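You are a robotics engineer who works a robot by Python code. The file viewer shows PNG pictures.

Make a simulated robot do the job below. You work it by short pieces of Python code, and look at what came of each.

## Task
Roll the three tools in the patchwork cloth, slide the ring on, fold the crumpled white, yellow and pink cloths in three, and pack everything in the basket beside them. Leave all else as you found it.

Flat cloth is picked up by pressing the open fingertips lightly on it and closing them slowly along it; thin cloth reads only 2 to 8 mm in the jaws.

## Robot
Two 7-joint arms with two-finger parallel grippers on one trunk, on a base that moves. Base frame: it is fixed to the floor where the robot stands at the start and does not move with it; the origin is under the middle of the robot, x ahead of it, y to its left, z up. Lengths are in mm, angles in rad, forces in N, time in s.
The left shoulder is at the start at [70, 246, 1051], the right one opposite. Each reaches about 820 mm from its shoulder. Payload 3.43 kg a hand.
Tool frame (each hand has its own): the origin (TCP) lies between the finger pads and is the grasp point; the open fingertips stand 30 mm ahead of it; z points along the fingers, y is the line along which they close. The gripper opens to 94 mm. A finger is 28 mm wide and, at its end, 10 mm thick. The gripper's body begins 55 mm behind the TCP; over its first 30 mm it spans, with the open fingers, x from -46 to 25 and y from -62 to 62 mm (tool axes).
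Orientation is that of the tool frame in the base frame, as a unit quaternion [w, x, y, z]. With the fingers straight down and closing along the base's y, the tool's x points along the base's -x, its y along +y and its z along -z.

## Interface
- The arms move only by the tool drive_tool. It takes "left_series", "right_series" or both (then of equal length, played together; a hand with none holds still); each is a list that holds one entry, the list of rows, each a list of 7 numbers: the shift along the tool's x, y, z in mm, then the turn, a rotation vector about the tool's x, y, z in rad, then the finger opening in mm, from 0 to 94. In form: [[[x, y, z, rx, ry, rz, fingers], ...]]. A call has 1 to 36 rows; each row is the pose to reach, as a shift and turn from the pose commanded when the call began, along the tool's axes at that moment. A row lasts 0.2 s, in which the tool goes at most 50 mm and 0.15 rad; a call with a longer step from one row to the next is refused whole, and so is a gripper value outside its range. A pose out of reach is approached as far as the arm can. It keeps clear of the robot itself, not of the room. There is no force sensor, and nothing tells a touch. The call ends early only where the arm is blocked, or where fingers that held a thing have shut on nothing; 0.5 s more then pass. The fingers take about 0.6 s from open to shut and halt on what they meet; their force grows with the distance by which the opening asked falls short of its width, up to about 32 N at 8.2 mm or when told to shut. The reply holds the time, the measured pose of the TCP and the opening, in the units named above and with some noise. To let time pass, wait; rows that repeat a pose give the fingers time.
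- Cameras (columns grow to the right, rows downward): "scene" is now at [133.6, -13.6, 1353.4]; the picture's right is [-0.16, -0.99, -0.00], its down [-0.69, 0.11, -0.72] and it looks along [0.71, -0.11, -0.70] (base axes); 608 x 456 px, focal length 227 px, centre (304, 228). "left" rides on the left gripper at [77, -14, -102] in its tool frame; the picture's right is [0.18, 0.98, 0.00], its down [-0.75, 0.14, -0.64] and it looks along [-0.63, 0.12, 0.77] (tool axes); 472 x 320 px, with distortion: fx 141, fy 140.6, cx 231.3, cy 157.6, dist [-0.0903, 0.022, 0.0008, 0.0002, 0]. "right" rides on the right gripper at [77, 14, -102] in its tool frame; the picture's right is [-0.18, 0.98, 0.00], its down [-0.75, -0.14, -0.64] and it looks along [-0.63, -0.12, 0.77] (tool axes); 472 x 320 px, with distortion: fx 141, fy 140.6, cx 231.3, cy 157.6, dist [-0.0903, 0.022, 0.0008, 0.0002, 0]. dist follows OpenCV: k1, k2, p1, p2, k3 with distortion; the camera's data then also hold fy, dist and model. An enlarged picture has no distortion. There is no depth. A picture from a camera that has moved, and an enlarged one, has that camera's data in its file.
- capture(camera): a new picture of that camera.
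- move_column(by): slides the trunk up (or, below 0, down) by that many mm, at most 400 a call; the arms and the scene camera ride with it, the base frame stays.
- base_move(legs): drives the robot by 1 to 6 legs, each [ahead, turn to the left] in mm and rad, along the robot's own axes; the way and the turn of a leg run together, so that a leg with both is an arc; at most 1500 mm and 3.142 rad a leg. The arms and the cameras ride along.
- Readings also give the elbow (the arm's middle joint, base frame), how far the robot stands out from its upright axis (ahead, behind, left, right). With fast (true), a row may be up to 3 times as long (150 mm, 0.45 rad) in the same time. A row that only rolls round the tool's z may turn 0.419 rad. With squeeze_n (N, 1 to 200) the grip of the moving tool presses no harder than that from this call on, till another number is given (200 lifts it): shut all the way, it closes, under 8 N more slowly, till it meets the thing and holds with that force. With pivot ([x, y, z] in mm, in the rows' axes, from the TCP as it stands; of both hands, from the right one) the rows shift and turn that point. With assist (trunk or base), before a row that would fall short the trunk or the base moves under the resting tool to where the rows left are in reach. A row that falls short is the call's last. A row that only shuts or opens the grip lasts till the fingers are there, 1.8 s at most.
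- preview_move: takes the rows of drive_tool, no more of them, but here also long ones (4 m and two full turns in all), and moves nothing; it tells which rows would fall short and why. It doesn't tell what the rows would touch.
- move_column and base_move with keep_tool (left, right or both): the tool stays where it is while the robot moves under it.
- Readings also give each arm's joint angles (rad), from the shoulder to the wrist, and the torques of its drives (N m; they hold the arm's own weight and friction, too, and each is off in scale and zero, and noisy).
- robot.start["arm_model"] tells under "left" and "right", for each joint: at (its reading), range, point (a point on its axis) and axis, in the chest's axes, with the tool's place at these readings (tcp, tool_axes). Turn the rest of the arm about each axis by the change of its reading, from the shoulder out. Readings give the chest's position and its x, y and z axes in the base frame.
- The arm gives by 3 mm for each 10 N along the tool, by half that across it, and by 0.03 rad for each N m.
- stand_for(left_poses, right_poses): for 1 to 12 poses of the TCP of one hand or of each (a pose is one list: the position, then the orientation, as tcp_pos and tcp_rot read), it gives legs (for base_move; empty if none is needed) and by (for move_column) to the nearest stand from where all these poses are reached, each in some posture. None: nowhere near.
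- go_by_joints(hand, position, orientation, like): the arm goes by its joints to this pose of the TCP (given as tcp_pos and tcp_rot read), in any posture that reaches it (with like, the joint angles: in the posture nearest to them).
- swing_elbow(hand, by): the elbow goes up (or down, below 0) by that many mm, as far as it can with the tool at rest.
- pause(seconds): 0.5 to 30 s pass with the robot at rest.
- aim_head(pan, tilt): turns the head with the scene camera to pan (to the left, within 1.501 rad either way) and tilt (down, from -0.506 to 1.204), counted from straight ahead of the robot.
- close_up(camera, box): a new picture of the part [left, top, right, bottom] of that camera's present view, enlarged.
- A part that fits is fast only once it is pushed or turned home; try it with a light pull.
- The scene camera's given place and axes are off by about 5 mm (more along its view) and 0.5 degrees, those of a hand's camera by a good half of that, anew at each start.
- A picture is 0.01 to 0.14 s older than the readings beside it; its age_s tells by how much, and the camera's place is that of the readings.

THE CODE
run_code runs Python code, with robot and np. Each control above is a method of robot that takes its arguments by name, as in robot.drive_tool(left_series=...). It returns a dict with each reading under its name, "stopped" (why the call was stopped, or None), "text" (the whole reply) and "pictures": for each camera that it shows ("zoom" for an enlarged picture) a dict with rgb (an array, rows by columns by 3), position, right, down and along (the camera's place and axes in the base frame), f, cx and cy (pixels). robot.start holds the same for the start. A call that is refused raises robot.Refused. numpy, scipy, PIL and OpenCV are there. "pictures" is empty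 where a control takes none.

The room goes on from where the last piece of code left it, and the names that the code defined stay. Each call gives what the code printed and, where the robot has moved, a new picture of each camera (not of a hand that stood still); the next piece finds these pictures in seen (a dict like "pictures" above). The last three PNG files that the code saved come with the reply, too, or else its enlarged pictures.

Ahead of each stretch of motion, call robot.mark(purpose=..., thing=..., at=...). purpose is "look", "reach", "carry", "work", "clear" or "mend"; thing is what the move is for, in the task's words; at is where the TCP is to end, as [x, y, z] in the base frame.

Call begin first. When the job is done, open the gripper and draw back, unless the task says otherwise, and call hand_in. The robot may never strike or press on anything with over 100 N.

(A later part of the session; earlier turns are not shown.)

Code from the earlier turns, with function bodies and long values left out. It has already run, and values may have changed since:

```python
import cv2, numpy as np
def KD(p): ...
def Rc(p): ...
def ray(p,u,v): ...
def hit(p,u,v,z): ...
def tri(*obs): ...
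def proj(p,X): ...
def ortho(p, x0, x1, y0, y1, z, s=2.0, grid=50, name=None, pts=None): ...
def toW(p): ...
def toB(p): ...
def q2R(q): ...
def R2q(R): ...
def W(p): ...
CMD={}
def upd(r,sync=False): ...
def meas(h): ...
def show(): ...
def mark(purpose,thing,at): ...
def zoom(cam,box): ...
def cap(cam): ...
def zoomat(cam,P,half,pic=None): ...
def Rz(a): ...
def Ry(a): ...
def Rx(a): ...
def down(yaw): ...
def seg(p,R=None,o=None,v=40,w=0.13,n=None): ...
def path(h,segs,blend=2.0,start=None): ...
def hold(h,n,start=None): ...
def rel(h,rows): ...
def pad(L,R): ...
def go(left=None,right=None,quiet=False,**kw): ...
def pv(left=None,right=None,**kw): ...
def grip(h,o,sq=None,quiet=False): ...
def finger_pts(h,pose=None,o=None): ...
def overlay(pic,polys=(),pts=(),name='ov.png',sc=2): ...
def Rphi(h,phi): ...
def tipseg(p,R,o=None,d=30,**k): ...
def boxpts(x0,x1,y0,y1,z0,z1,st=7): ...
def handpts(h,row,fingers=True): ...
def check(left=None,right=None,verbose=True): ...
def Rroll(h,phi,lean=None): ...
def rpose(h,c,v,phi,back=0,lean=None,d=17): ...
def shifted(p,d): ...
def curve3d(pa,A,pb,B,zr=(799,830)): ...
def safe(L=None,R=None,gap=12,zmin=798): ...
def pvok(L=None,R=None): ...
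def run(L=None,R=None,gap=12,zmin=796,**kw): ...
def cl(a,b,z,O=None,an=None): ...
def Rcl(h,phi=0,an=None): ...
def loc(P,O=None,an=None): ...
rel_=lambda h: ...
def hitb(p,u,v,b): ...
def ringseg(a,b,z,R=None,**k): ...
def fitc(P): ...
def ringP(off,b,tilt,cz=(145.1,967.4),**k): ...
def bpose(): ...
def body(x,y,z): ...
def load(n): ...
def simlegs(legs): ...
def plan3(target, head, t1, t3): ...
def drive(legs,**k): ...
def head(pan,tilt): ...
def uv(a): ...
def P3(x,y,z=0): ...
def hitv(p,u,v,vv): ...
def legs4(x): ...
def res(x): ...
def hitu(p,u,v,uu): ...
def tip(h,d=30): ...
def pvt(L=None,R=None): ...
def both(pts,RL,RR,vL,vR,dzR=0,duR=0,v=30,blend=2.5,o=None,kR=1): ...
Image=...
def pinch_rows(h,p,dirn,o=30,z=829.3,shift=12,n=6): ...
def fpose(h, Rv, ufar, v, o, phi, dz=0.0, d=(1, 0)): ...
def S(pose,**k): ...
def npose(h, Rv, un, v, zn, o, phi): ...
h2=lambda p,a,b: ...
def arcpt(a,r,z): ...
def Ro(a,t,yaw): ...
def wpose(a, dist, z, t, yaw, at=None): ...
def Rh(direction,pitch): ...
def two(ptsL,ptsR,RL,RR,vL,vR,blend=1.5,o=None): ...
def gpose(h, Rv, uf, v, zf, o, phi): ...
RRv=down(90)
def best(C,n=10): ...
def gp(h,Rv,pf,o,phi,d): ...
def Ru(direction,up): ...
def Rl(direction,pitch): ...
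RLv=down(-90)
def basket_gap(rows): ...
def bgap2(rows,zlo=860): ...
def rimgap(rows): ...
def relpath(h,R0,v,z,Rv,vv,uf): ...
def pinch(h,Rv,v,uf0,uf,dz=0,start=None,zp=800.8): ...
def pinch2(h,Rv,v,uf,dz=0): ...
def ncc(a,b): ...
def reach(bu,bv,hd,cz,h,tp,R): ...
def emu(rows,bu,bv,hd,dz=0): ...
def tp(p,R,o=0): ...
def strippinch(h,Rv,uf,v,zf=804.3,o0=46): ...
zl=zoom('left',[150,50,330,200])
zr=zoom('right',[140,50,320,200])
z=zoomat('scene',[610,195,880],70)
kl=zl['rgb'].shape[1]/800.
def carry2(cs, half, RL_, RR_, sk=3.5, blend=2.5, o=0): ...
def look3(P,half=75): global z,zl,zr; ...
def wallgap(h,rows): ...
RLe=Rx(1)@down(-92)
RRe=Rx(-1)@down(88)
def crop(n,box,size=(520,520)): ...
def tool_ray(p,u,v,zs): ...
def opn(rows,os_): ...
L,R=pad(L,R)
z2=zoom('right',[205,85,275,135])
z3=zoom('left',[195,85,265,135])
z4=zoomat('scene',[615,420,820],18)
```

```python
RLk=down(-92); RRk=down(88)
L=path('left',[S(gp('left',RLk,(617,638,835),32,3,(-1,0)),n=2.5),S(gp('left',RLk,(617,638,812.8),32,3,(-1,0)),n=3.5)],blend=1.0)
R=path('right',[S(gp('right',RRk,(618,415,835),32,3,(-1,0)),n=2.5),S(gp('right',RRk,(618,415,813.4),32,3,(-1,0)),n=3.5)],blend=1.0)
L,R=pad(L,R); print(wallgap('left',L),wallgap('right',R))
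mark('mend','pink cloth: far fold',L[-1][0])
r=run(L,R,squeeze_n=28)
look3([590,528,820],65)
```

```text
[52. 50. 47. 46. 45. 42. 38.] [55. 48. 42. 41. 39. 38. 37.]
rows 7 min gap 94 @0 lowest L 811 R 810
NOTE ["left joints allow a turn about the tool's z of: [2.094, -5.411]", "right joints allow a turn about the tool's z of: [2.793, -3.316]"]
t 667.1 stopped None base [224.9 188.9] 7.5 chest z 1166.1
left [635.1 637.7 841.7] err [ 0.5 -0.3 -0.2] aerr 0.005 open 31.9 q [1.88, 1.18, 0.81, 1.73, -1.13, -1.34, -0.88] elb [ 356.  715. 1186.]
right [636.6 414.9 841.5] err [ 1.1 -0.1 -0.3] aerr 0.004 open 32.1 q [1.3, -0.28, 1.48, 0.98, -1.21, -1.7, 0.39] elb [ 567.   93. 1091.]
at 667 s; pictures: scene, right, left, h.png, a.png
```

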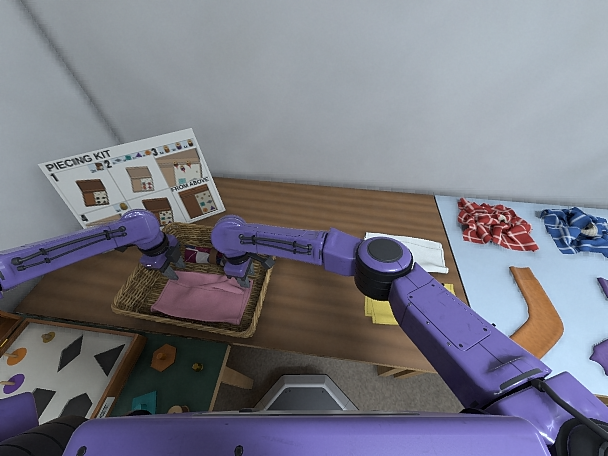

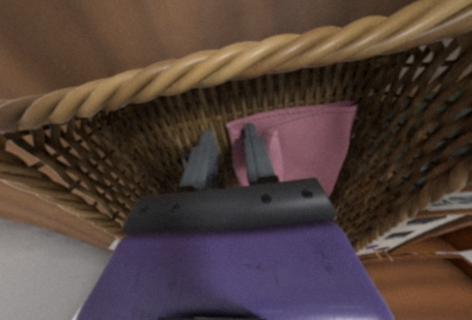

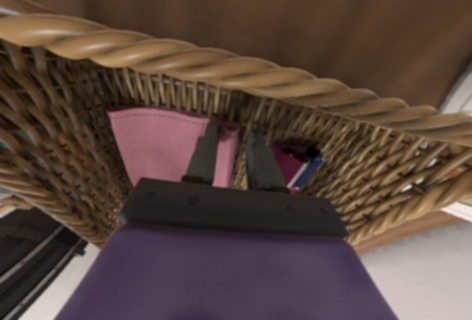

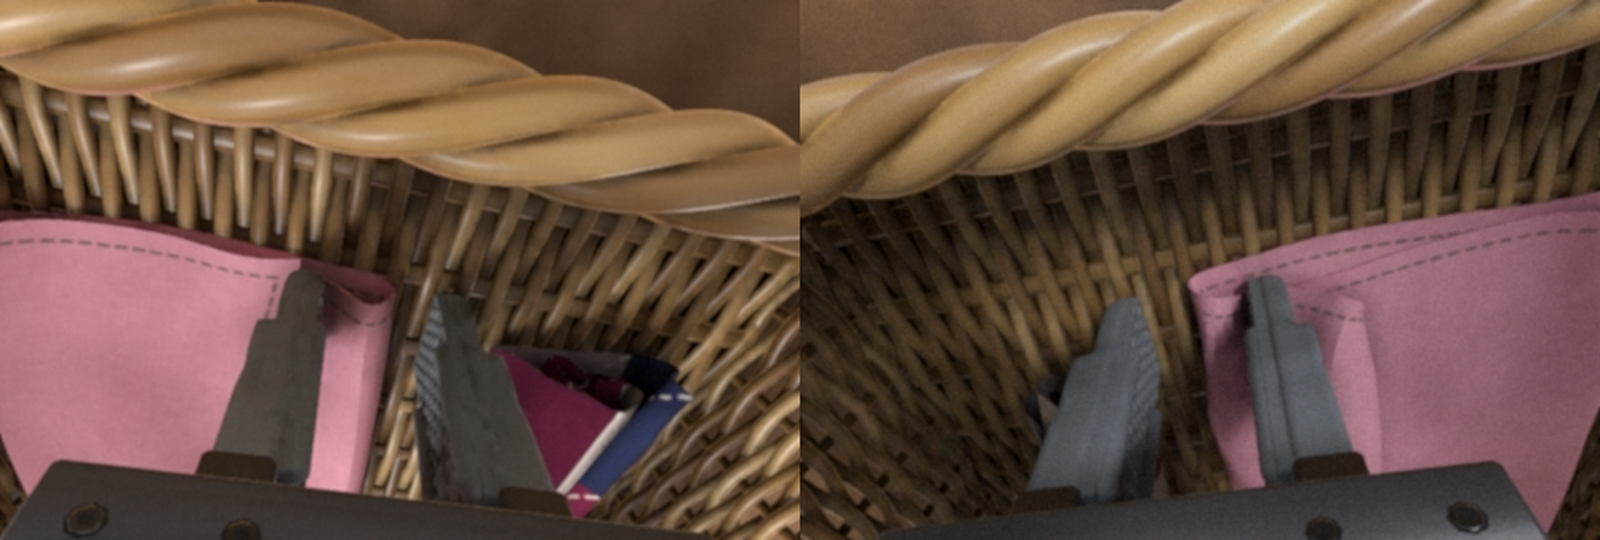

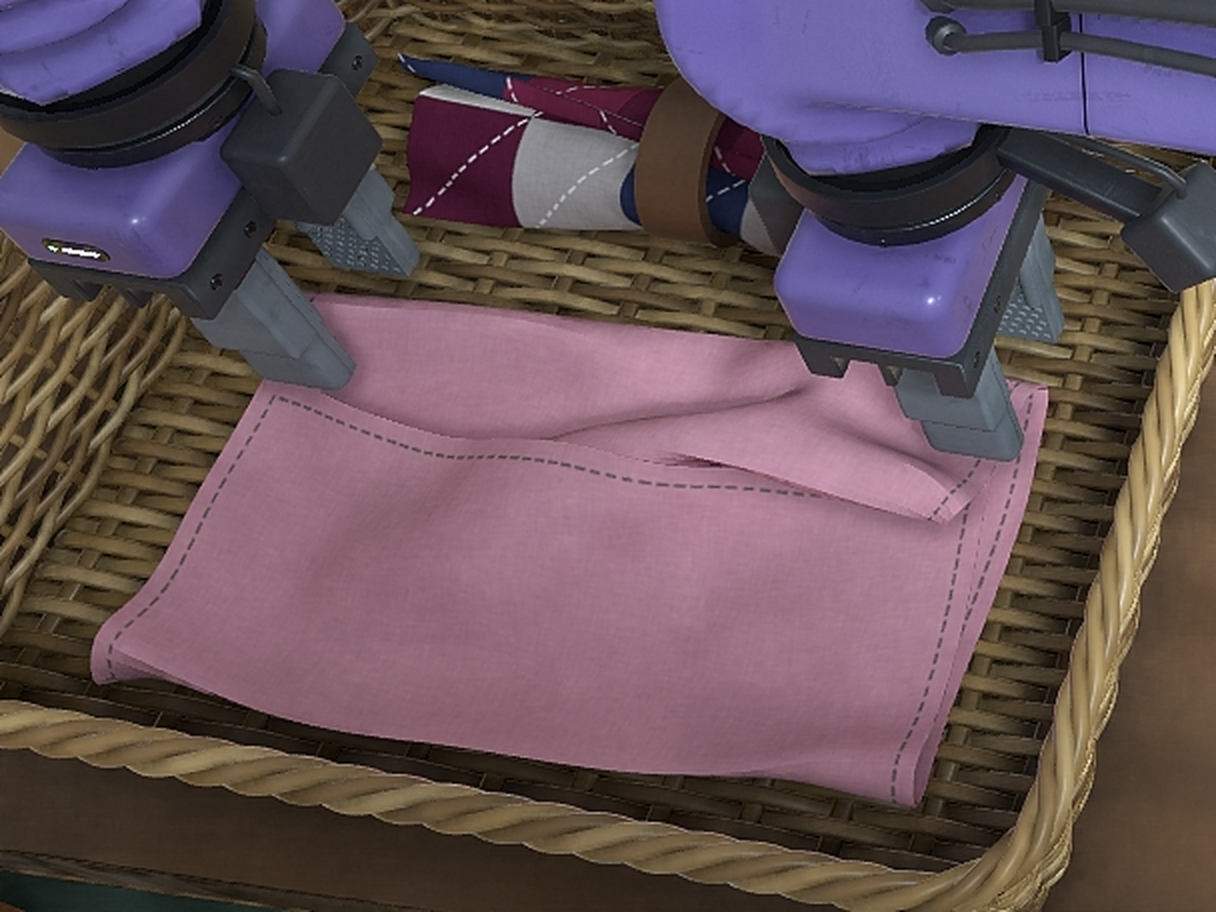

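```python
def pinchd(h,Rv,pf,d,o0,dzf=2.6,phimax=10):
    rows=[]
    for o_ in list(np.arange(o0-3,5,-4.))+[3,0,0,0]:
        ph=min(np.degrees(np.arcsin(dzf/(o_+10))),phimax)
        rows.append(gp(h,Rv,pf,max(o_,5),ph,d)[:2]+(float(o_),))
    return rows
L=pinchd('left',RLk,(617,638,812.2),(-1,0),32); R=pinchd('right',RRk,(618,415,812.9),(-1,0),32)
r=run(L,R,squeeze_n=30)
look3([590,528,820],65)
```

```text
rows 10 min gap 111 @6 lowest L 810 R 810
NOTE ["left joints allow a turn about the tool's z of: [2.094, -5.236]", "right joints allow a turn about the tool's z of: [2.793, -3.316]"]
t 670.0 stopped None base [224.9 188.9] 7.5 chest z 1166.1
left [624.8 638.3 841.4] err [0.1 0.3 0.1] aerr 0.001 open 1.9 q [1.88, 1.13, 0.78, 1.67, -1.0, -1.45, -0.87] elb [ 371.  709. 1190.]
right [626.4 415.1 840.7] err [ 0.7  0.1 -0.6] aerr 0.003 open 1.9 q [1.28, -0.3, 1.5, 0.9, -1.1, -1.74, 0.34] elb [ 563.   98. 1086.]
at 670 s; pictures: scene, right, left, h.png, a.png
```

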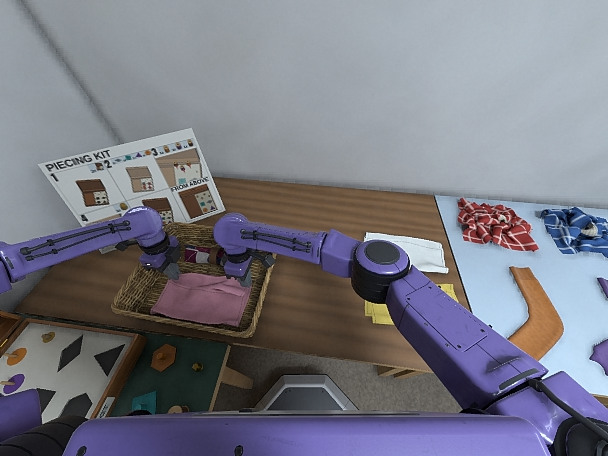

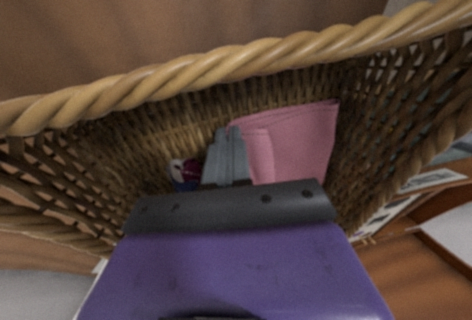

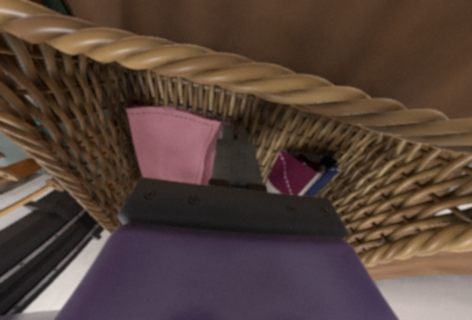

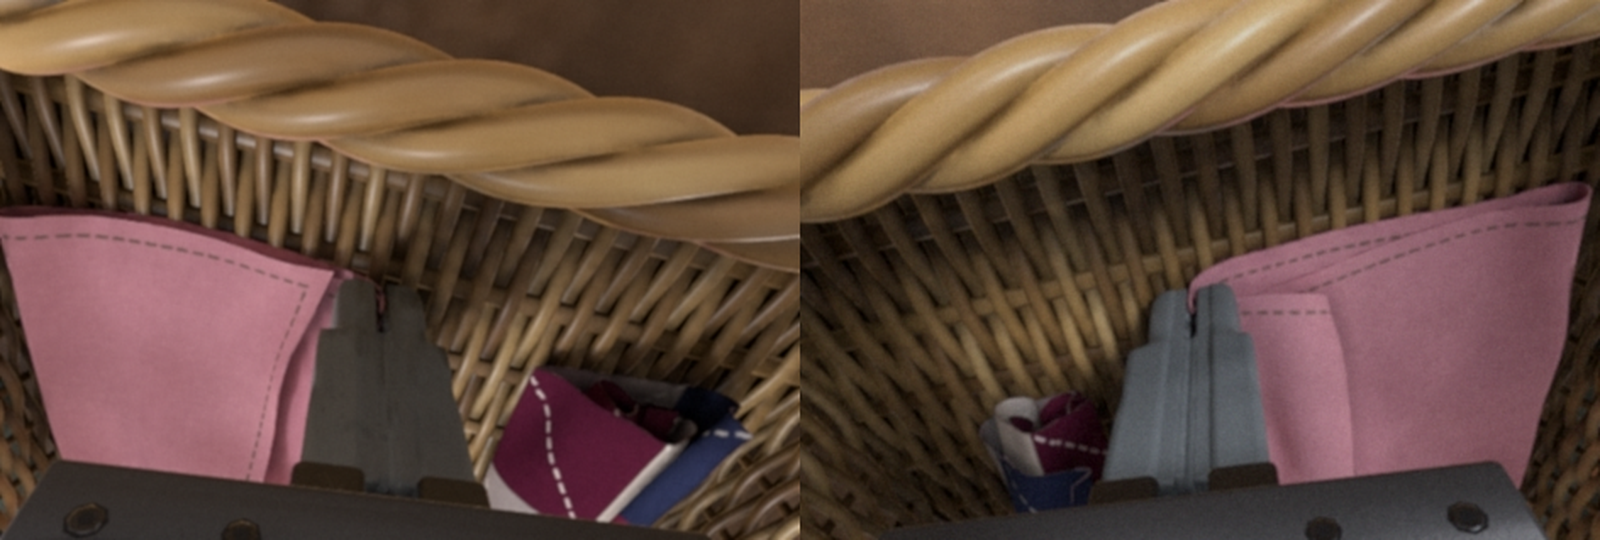

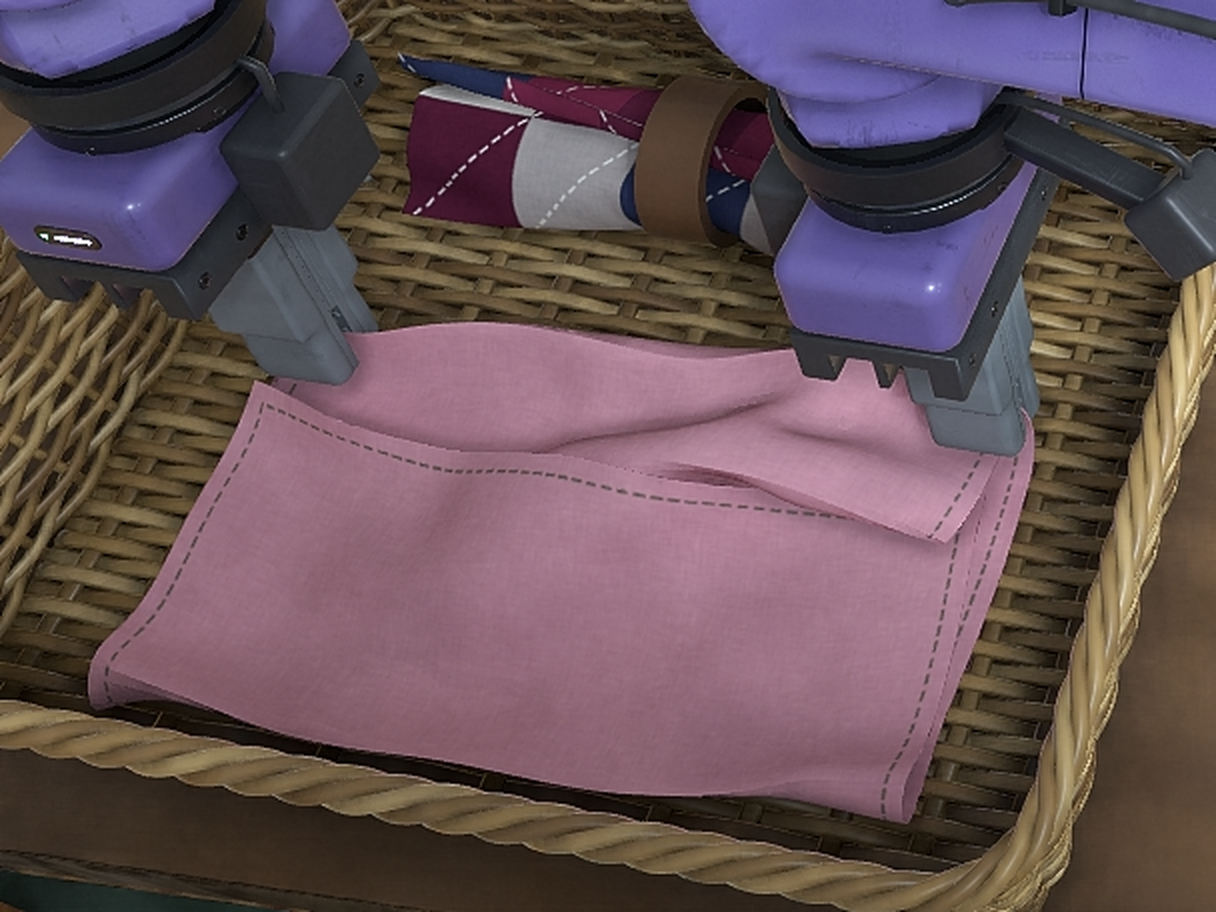

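```python
L,R=carry2([(619,526.5,822,-9,5),(610,526.5,900,-3,18),(604,527,990,0,24),(604,528,1066,0,24)],111,RLk,RRk,sk=1.5,blend=1.5)
print(len(L),pvt(L,R))
k=7
print([ (l_[0]+30*l_[1][:,2]).round().tolist() for l_ in L])
mark('mend','pink cloth: lay the folds anew',L[-1][0])
r=run(L[:k],R[:k],squeeze_n=30); Lrest,Rrest=L[k:],R[k:]
look3([590,528,850],70)
```

```text
15 every row is in reach
[[620.0, 638.0, 813.0], [620.0, 638.0, 818.0], [620.0, 638.0, 827.0], [618.0, 638.0, 843.0], [616.0, 638.0, 861.0], [614.0, 638.0, 878.0], [612.0, 638.0, 897.0], [610.0, 638.0, 917.0], [609.0, 638.0, 941.0], [607.0, 638.0, 965.0], [606.0, 638.0, 988.0], [605.0, 638.0, 1012.0], [605.0, 639.0, 1036.0], [605.0, 639.0, 1058.0], [605.0, 639.0, 1066.0]]
rows 7 min gap 110 @6 lowest L 812 R 812
NOTE ["left joints allow a turn about the tool's z of: [2.269, -5.411]", "right joints allow a turn about the tool's z of: [2.618, -3.665]"]
t 672.5 stopped None base [224.9 188.9] 7.5 chest z 1167.7
left [614.2 637.5 926.1] err [ 0.4 -0.  -0.4] aerr 0.003 open 1.9 q [2.1, 1.34, 0.84, 1.89, -1.01, -1.66, -0.74] elb [ 310.  725. 1194.]
right [612.  416.1 925.7] err [ 1.2  0.5 -0.8] aerr 0.007 open 1.9 q [1.44, -0.24, 1.56, 1.16, -1.04, -1.88, 0.59] elb [ 581.   84. 1130.]
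at 673 s; pictures: scene, right, left, h.png, a.png
```

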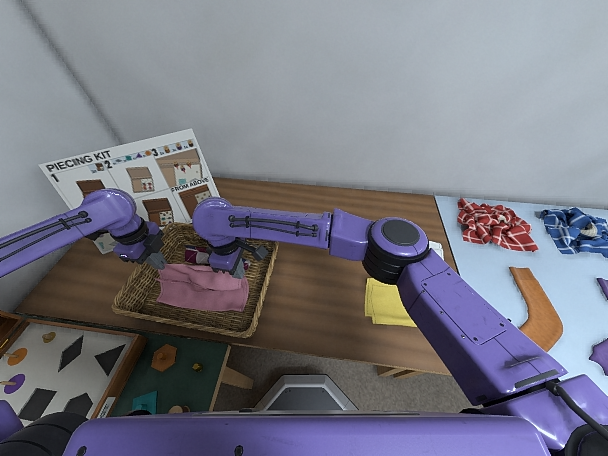

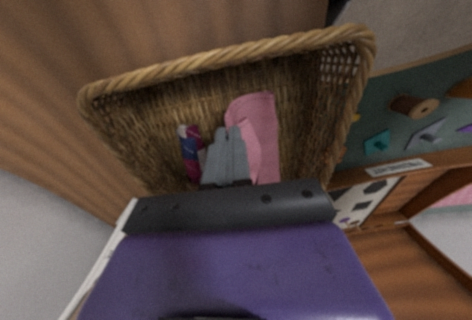

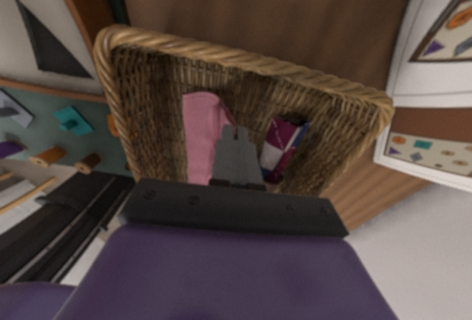

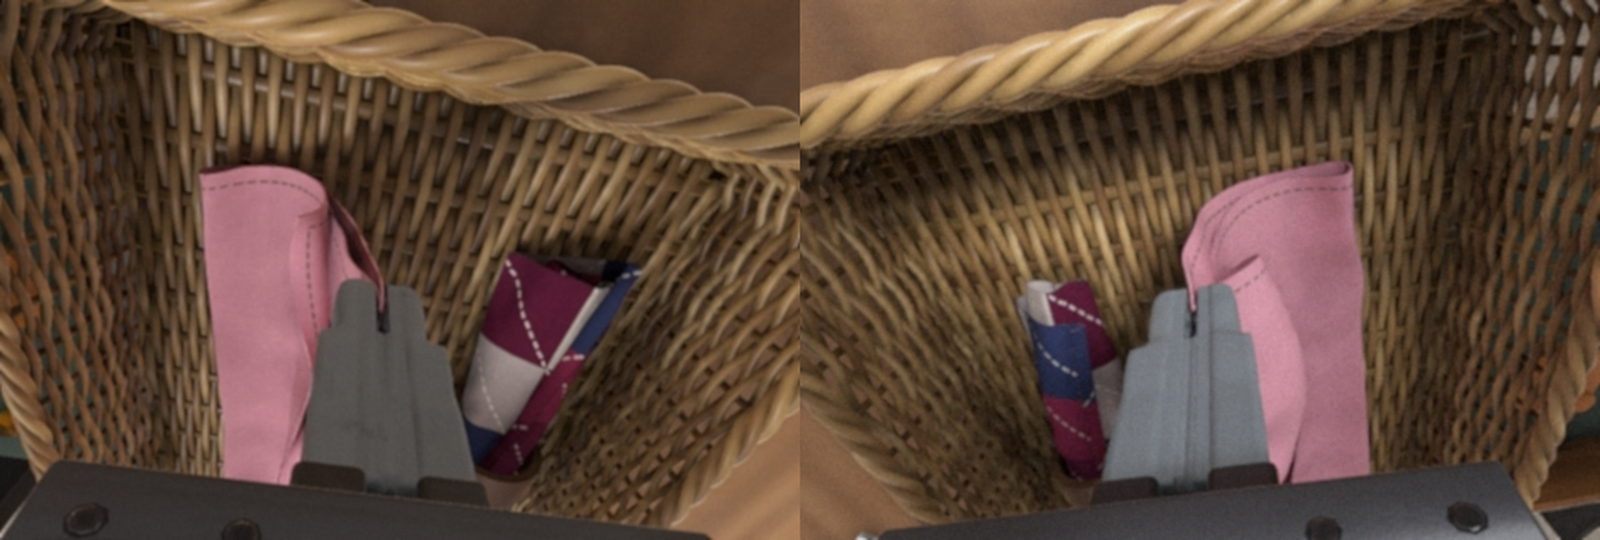

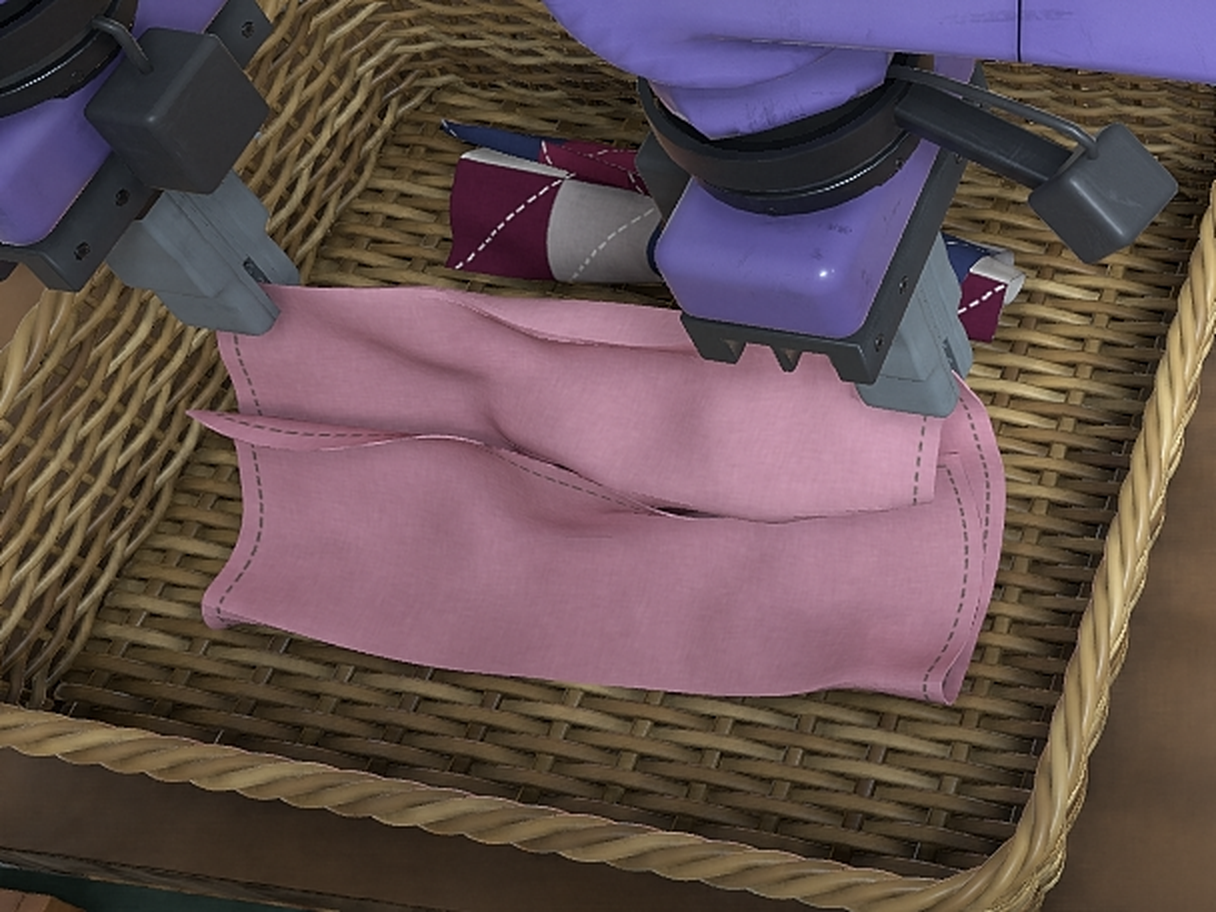

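```python
r=run(Lrest,Rrest,squeeze_n=30)
look3([590,528,930],90)
```

```text
rows 8 min gap 110 @4 lowest L 917 R 917
NOTE ["left joints allow a turn about the tool's z of: [2.618, -3.665]", "right joints allow a turn about the tool's z of: [2.443, -4.189]"]
t 675.2 stopped None base [224.9 188.9] 7.5 chest z 1166.3
left [ 605.3  639.3 1096. ] err [-0.2  0.3  0. ] aerr 0.001 open 1.9 q [2.43, 1.38, 0.98, 1.89, -0.57, -2.21, -0.47] elb [ 289.  725. 1215.]
right [ 603.6  417.5 1095.4] err [ 1.1  0.5 -0.6] aerr 0.008 open 1.9 q [1.81, -0.26, 1.69, 1.15, -0.65, -2.13, 0.76] elb [ 573.   88. 1233.]
at 677 s; pictures: scene, right, left, h.png, a.png
```

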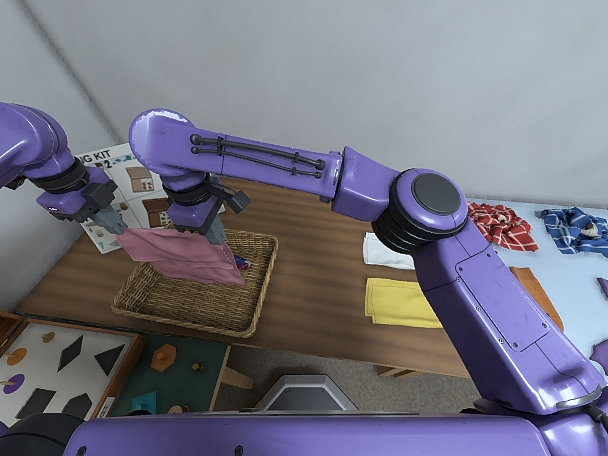

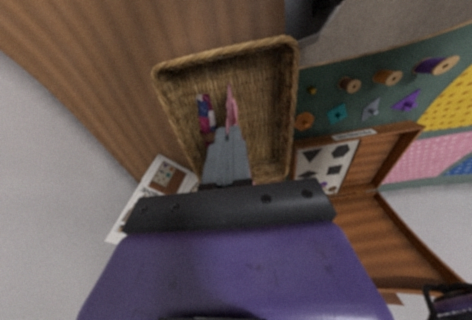

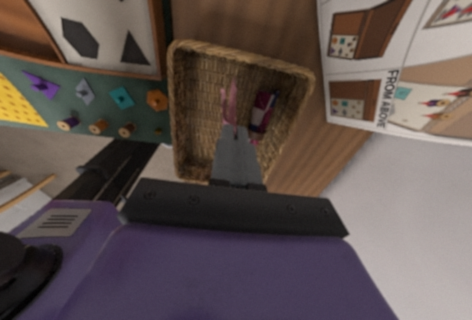

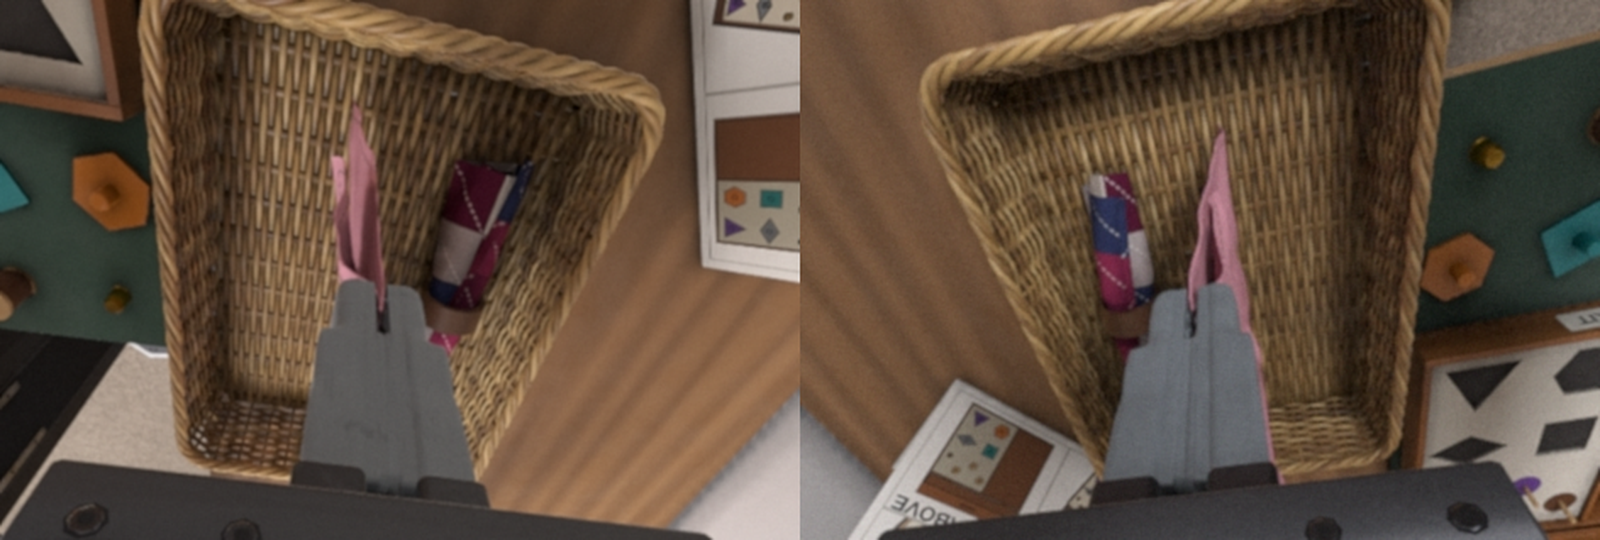

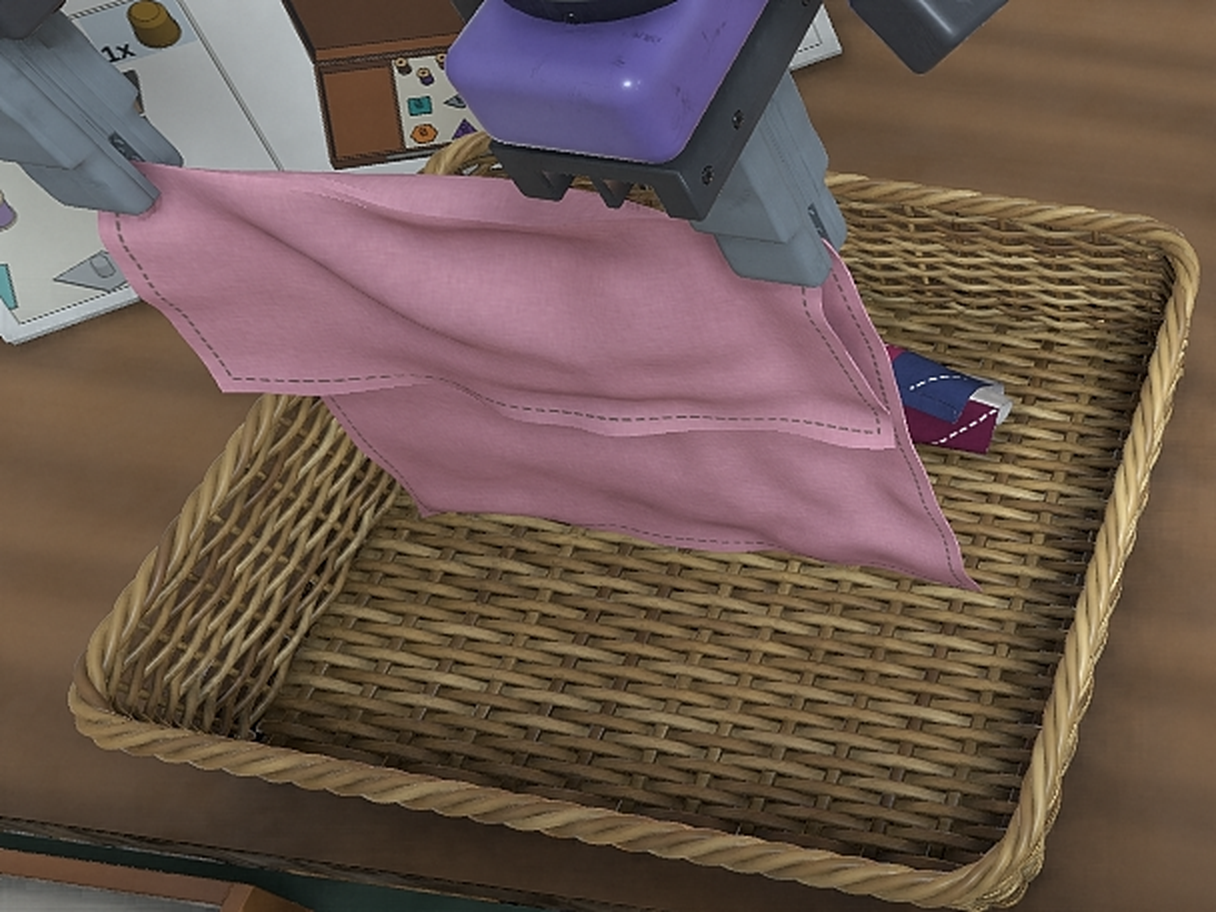

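```python
print('long L',tri((z,425/2,517/2),(zl,356*kl,107*kl)))
print('long R',tri((z,981/2,593/2),(zr,(1222-800)*kl,130*kl)))
print('short L',tri((z,221/2,393/2),(zl,333*kl,156*kl)))
print('short R',tri((z,894/2,447/2),(zr,(1218-800)*kl,203*kl)))
for px in [(425,517),(570,522),(720,552),(850,565),(981,593)]: print('long',hit(z,px[0]/2,px[1]/2,815).round())
for px in [(221,393),(430,384),(520,420),(620,436),(740,430),(894,447)]: print('short',hitu(z,px[0]/2,px[1]/2,595).round())
print(tip('left'),tip('right'))
```

```text
long L (array([595.1, 659.9, 827. ]), array([1., 1.]))
long R (array([591.1, 407.8, 829.9]), array([4.5, 4.5]))
short L (array([583.4, 661.1, 961.9]), array([2.9, 2.9]))
short R (array([598.3, 418.5, 946.3]), array([3.6, 3.6]))
long [601. 668. 815.]
long [607. 602. 815.]
long [602. 529. 815.]
long [603. 469. 815.]
long [598. 408. 815.]
short [595. 691. 931.]
short [595. 589. 960.]
short [595. 563. 939.]
short [595. 524. 935.]
short [595. 471. 952.]
short [595. 412. 953.]
[ 605.5  639.  1066. ] [ 602.5  417.  1066. ]
at 677 s; pictures: none, as the robot has not moved
```

```python
L,R=carry2([(560,529,1066,0,20),(516,529,1060,0,16),(520,529,1047,0,8),(585,529,991,-5,16),(648,529,934,-3,16)],111,RLk,RRk,sk=4,blend=1.3)
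print(len(L),pvt(L,R))
mark('mend','pink cloth: lay the folds anew',L[-1][0])
r=run(L,R,squeeze_n=30)
look3([590,528,850],70)
```

```text
19 every row is in reach
rows 19 min gap 110 @0 lowest L 933 R 933
NOTE ["left joints allow a turn about the tool's z of: [2.269, -5.236]", "right joints allow a turn about the tool's z of: [2.793, -3.665]"]
t 682.5 stopped None base [224.9 188.9] 7.5 chest z 1166.3
left [654.1 639.7 964. ] err [ 0.6 -0.3  0. ] aerr 0.003 open 1.9 q [2.17, 1.19, 0.81, 1.74, -0.87, -1.68, -0.78] elb [ 344.  714. 1222.]
right [646.8 417.8 963.5] err [ 1.3 -0.2 -0.5] aerr 0.003 open 1.9 q [1.51, -0.27, 1.61, 1.03, -0.96, -1.94, 0.52] elb [ 580.   91. 1151.]
at 683 s; pictures: scene, right, left, h.png, a.png
```

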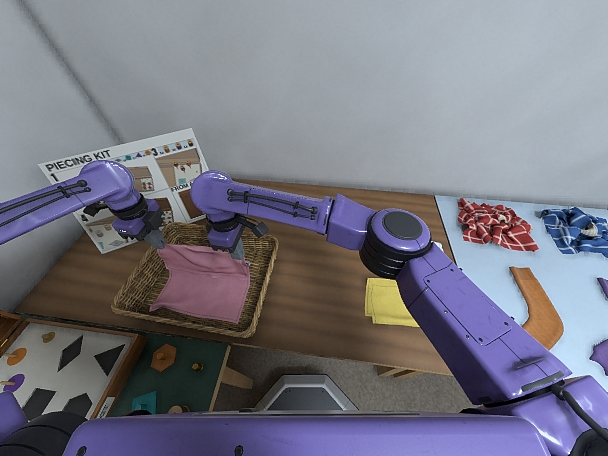

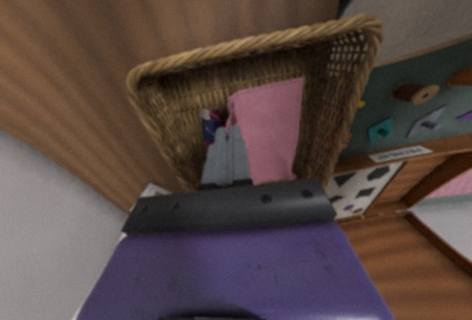

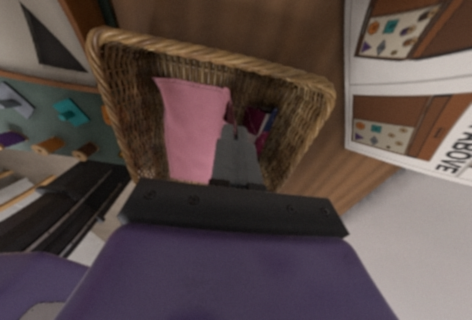

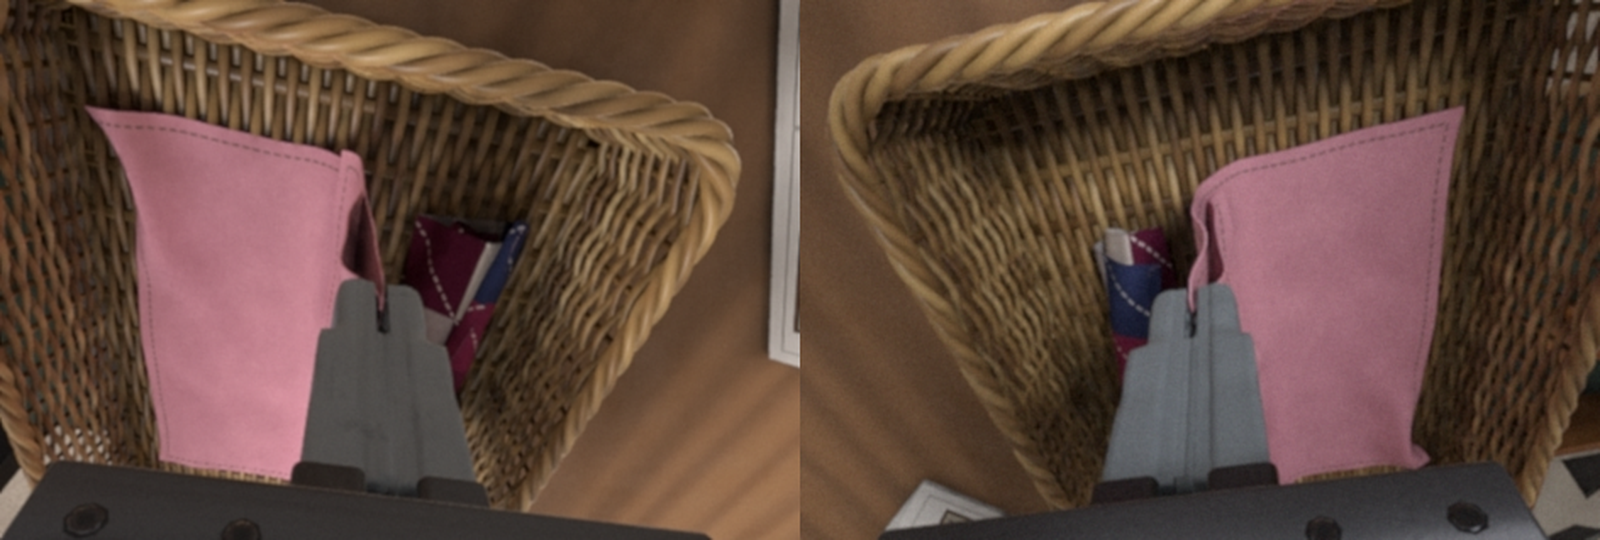

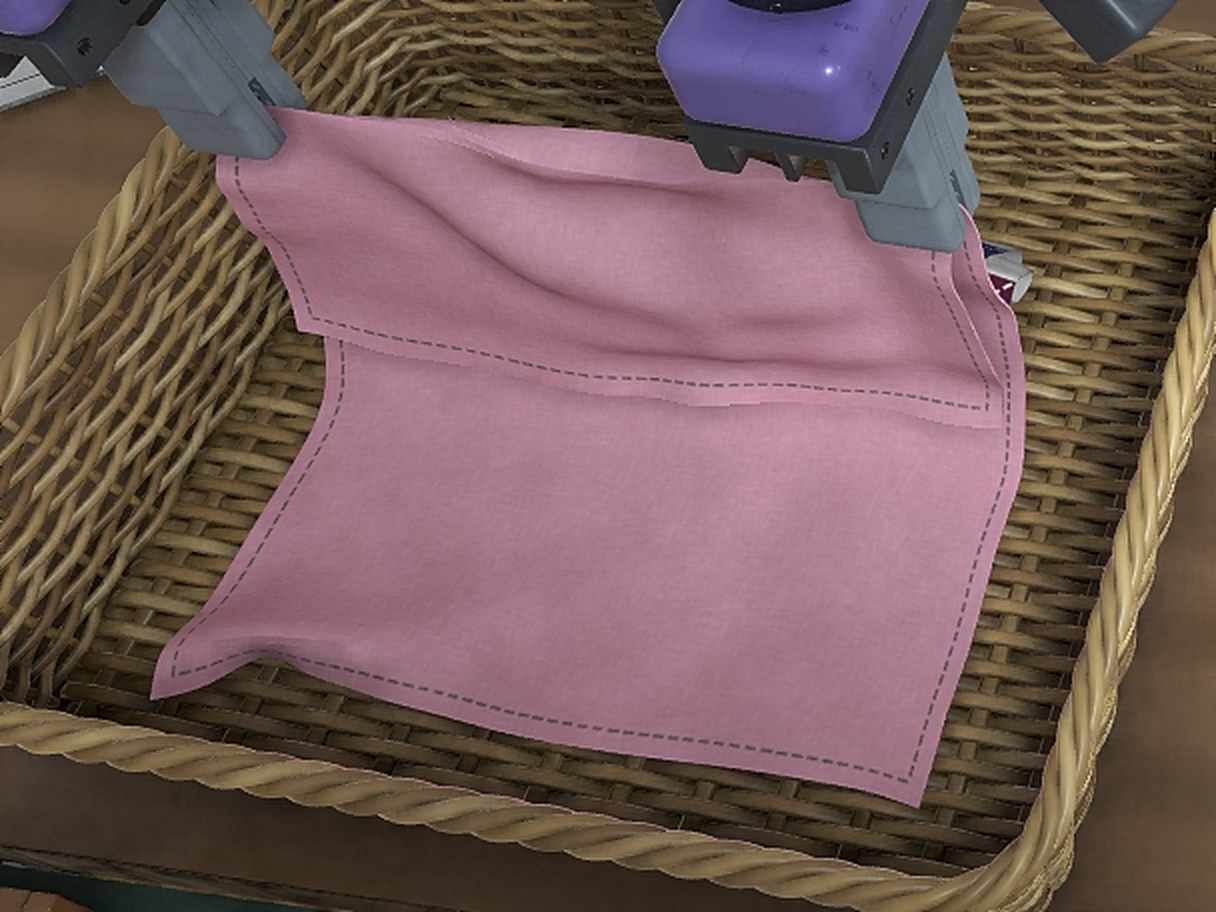

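```python
for px in [(150,699),(400,706),(600,755),(800,780),(920,806)]: print('edge',hit(z,px[0]/2,px[1]/2,809).round())
print('short L',tri((z,299/2,331/2),(zl,343*kl,150*kl)))
print('short R',tri((z,1000/2,428/2),(zr,(1214-800)*kl,200*kl)))
for px in [(299,331),(450,365),(600,392),(720,405),(860,405),(1000,428)]: print('short',[hit(z,px[0]/2,px[1]/2,zz).round().tolist() for zz in (815,830)])
```

```text
edge [506. 664. 809.]
edge [514. 582. 809.]
edge [508. 512. 809.]
edge [508. 446. 809.]
edge [506. 406. 809.]
short L (array([630.3, 665.3, 831.4]), array([2.5, 2.5]))
short R (array([635.1, 421.3, 806.2]), array([3.3, 3.3]))
short [[635.0, 678.0, 815.0], [629.0, 667.0, 830.0]]
short [[629.0, 618.0, 815.0], [623.0, 608.0, 830.0]]
short [[626.0, 560.0, 815.0], [620.0, 552.0, 830.0]]
short [[627.0, 516.0, 815.0], [620.0, 509.0, 830.0]]
short [[633.0, 467.0, 815.0], [627.0, 461.0, 830.0]]
short [[631.0, 415.0, 815.0], [624.0, 410.0, 830.0]]
at 683 s; pictures: none, as the robot has not moved
```

```python
L,R=carry2([(657,529,925,0,10),(651,529,911,3,10),(592,529,872,8,16),(528,529,823,3,16)],111,RLk,RRk,sk=4,blend=1.2)
print(len(L),wallgap('left',L),wallgap('right',R),pvt(L,R))
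assert min(wallgap('left',L).min(),wallgap('right',R).min())>=7
r=run(L,R,squeeze_n=30)
zl=zoom('left',[200,90,340,195]); zr=zoom('right',[130,90,270,195])
Image.fromarray(np.hstack([zl['rgb'],zr['rgb']])).resize((1700,575),Image.LANCZOS).save('h.png')
z=zoomat('scene',[590,528,820],65); Image.fromarray(z['rgb']).resize((1216,912),Image.LANCZOS).save('a.png')
```

```text
14 [66. 61. 57. 54. 52. 52. 50. 49. 49. 45. 34. 25. 17. 14.] [66. 62. 59. 56. 54. 53. 52. 51. 50. 45. 34. 25. 17. 14.] every row is in reach
rows 14 min gap 110 @1 lowest L 822 R 822
NOTE ["left joints allow a turn about the tool's z of: [2.094, -3.665]", "right joints allow a turn about the tool's z of: [2.269, -3.84]"]
t 686.0 stopped None base [224.9 188.9] 7.5 chest z 1167.2
left [530.2 639.3 853.3] err [-0.2 -0.7  0.3] aerr 0.002 open 1.9 q [2.09, 1.75, 0.7, 2.16, -1.42, -1.52, -0.81] elb [ 208.  724. 1131.]
right [523.5 418.3 853. ] err [1.1 0.3 0. ] aerr 0.004 open 1.9 q [1.36, -0.29, 1.37, 1.39, -1.28, -1.7, 0.83] elb [ 571.   94. 1106.]
at 686 s; pictures: scene, right, left, h.png, a.png
```

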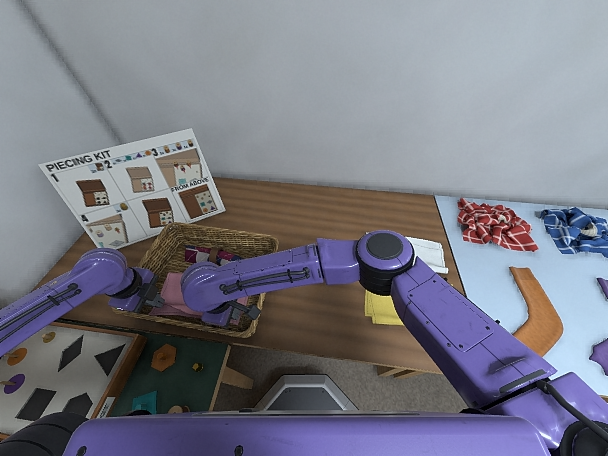

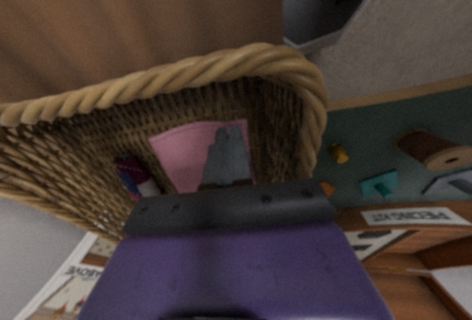

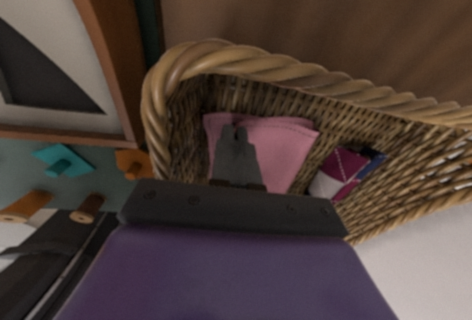

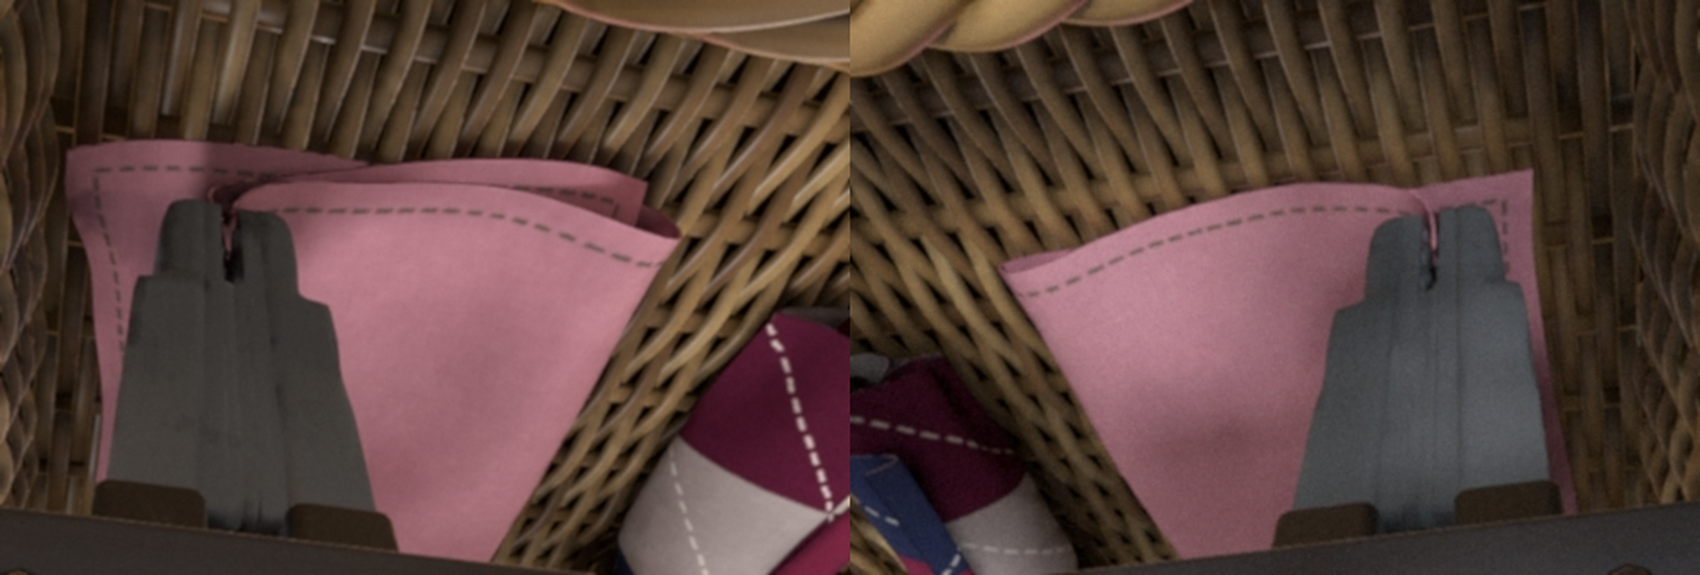

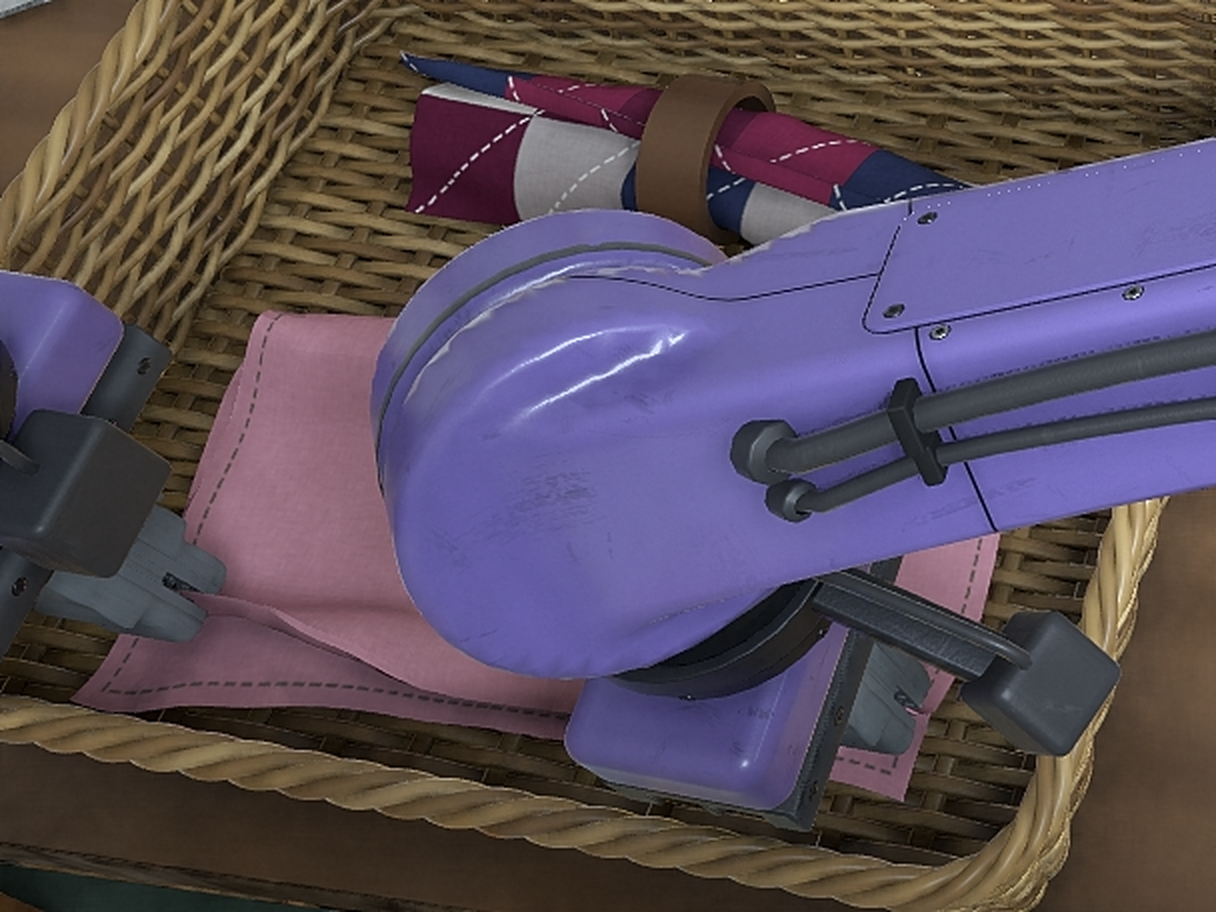

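```python
def prerot(pose,bu,bv,hd): return emu([pose],bu,bv,hd)[0]
p0,a0=bpose(); HD=-12.0
TL=prerot(tp((685,15,900),RLv,50),p0[0],p0[1],HD); TR=prerot(tp((690,-195,900),RRv,50),p0[0],p0[1],HD)
print(TL[0].round(),TR[0].round())
L=opn([(CMD['left'][0],CMD['left'][1],0.)],[13,13])[1:]; R=opn([(CMD['right'][0],CMD['right'][1],0.)],[13,13])[1:]
L+=path('left',[tipseg([532,640,850],Ry(-2)@RLk,14,n=2),tipseg([550,632,915],RLk,20,n=2.5),tipseg([590,540,935],RLk,30,n=3),tipseg([670,290,930],down(-78),45,n=6),S(TL,n=3.5)],blend=1.5,start=L[-1])
R+=path('right',[tipseg([524,418,850],Ry(-2)@RRk,14,n=2),tipseg([545,412,915],RRk,20,n=2.5),tipseg([600,320,935],RRk,30,n=3),tipseg([720,80,925],down(102),45,n=6),S(TR,n=3.5)],blend=1.5,start=R[-1])
L,R=pad(L,R); print(len(L),wallgap('left',L),wallgap('right',R)); print(pvt(L,R))
l_=[tp((685,15,900),RLv),tp((685,15,802),Ry(10)@RLv),tp((680,15,950),RLv)]; r_=[tp((690,-195,900),RRv),tp((690,-195,802),Ry(10)@RRv),tp((680,-195,950),RRv)]
print(pvt(emu(l_,p0[0],p0[1],HD),emu(r_,p0[0],p0[1],HD)))
```

```text
[717. 178. 930.] [791. -18. 930.]
22 [ 13.  13.  14.  16.  21.  29.  43.  58.  72.  85.  98. 108.  97.  66.  43.  40.  39.  35.  27.  19.  12.   9.] [14. 14. 16. 18. 23. 32. 48. 40. 34. 40. 43. 42. 41. 39. 38. 36. 35. 31. 25. 17. 11.  9.]
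every row is in reach
every row is in reach
at 686 s; pictures: scene
```

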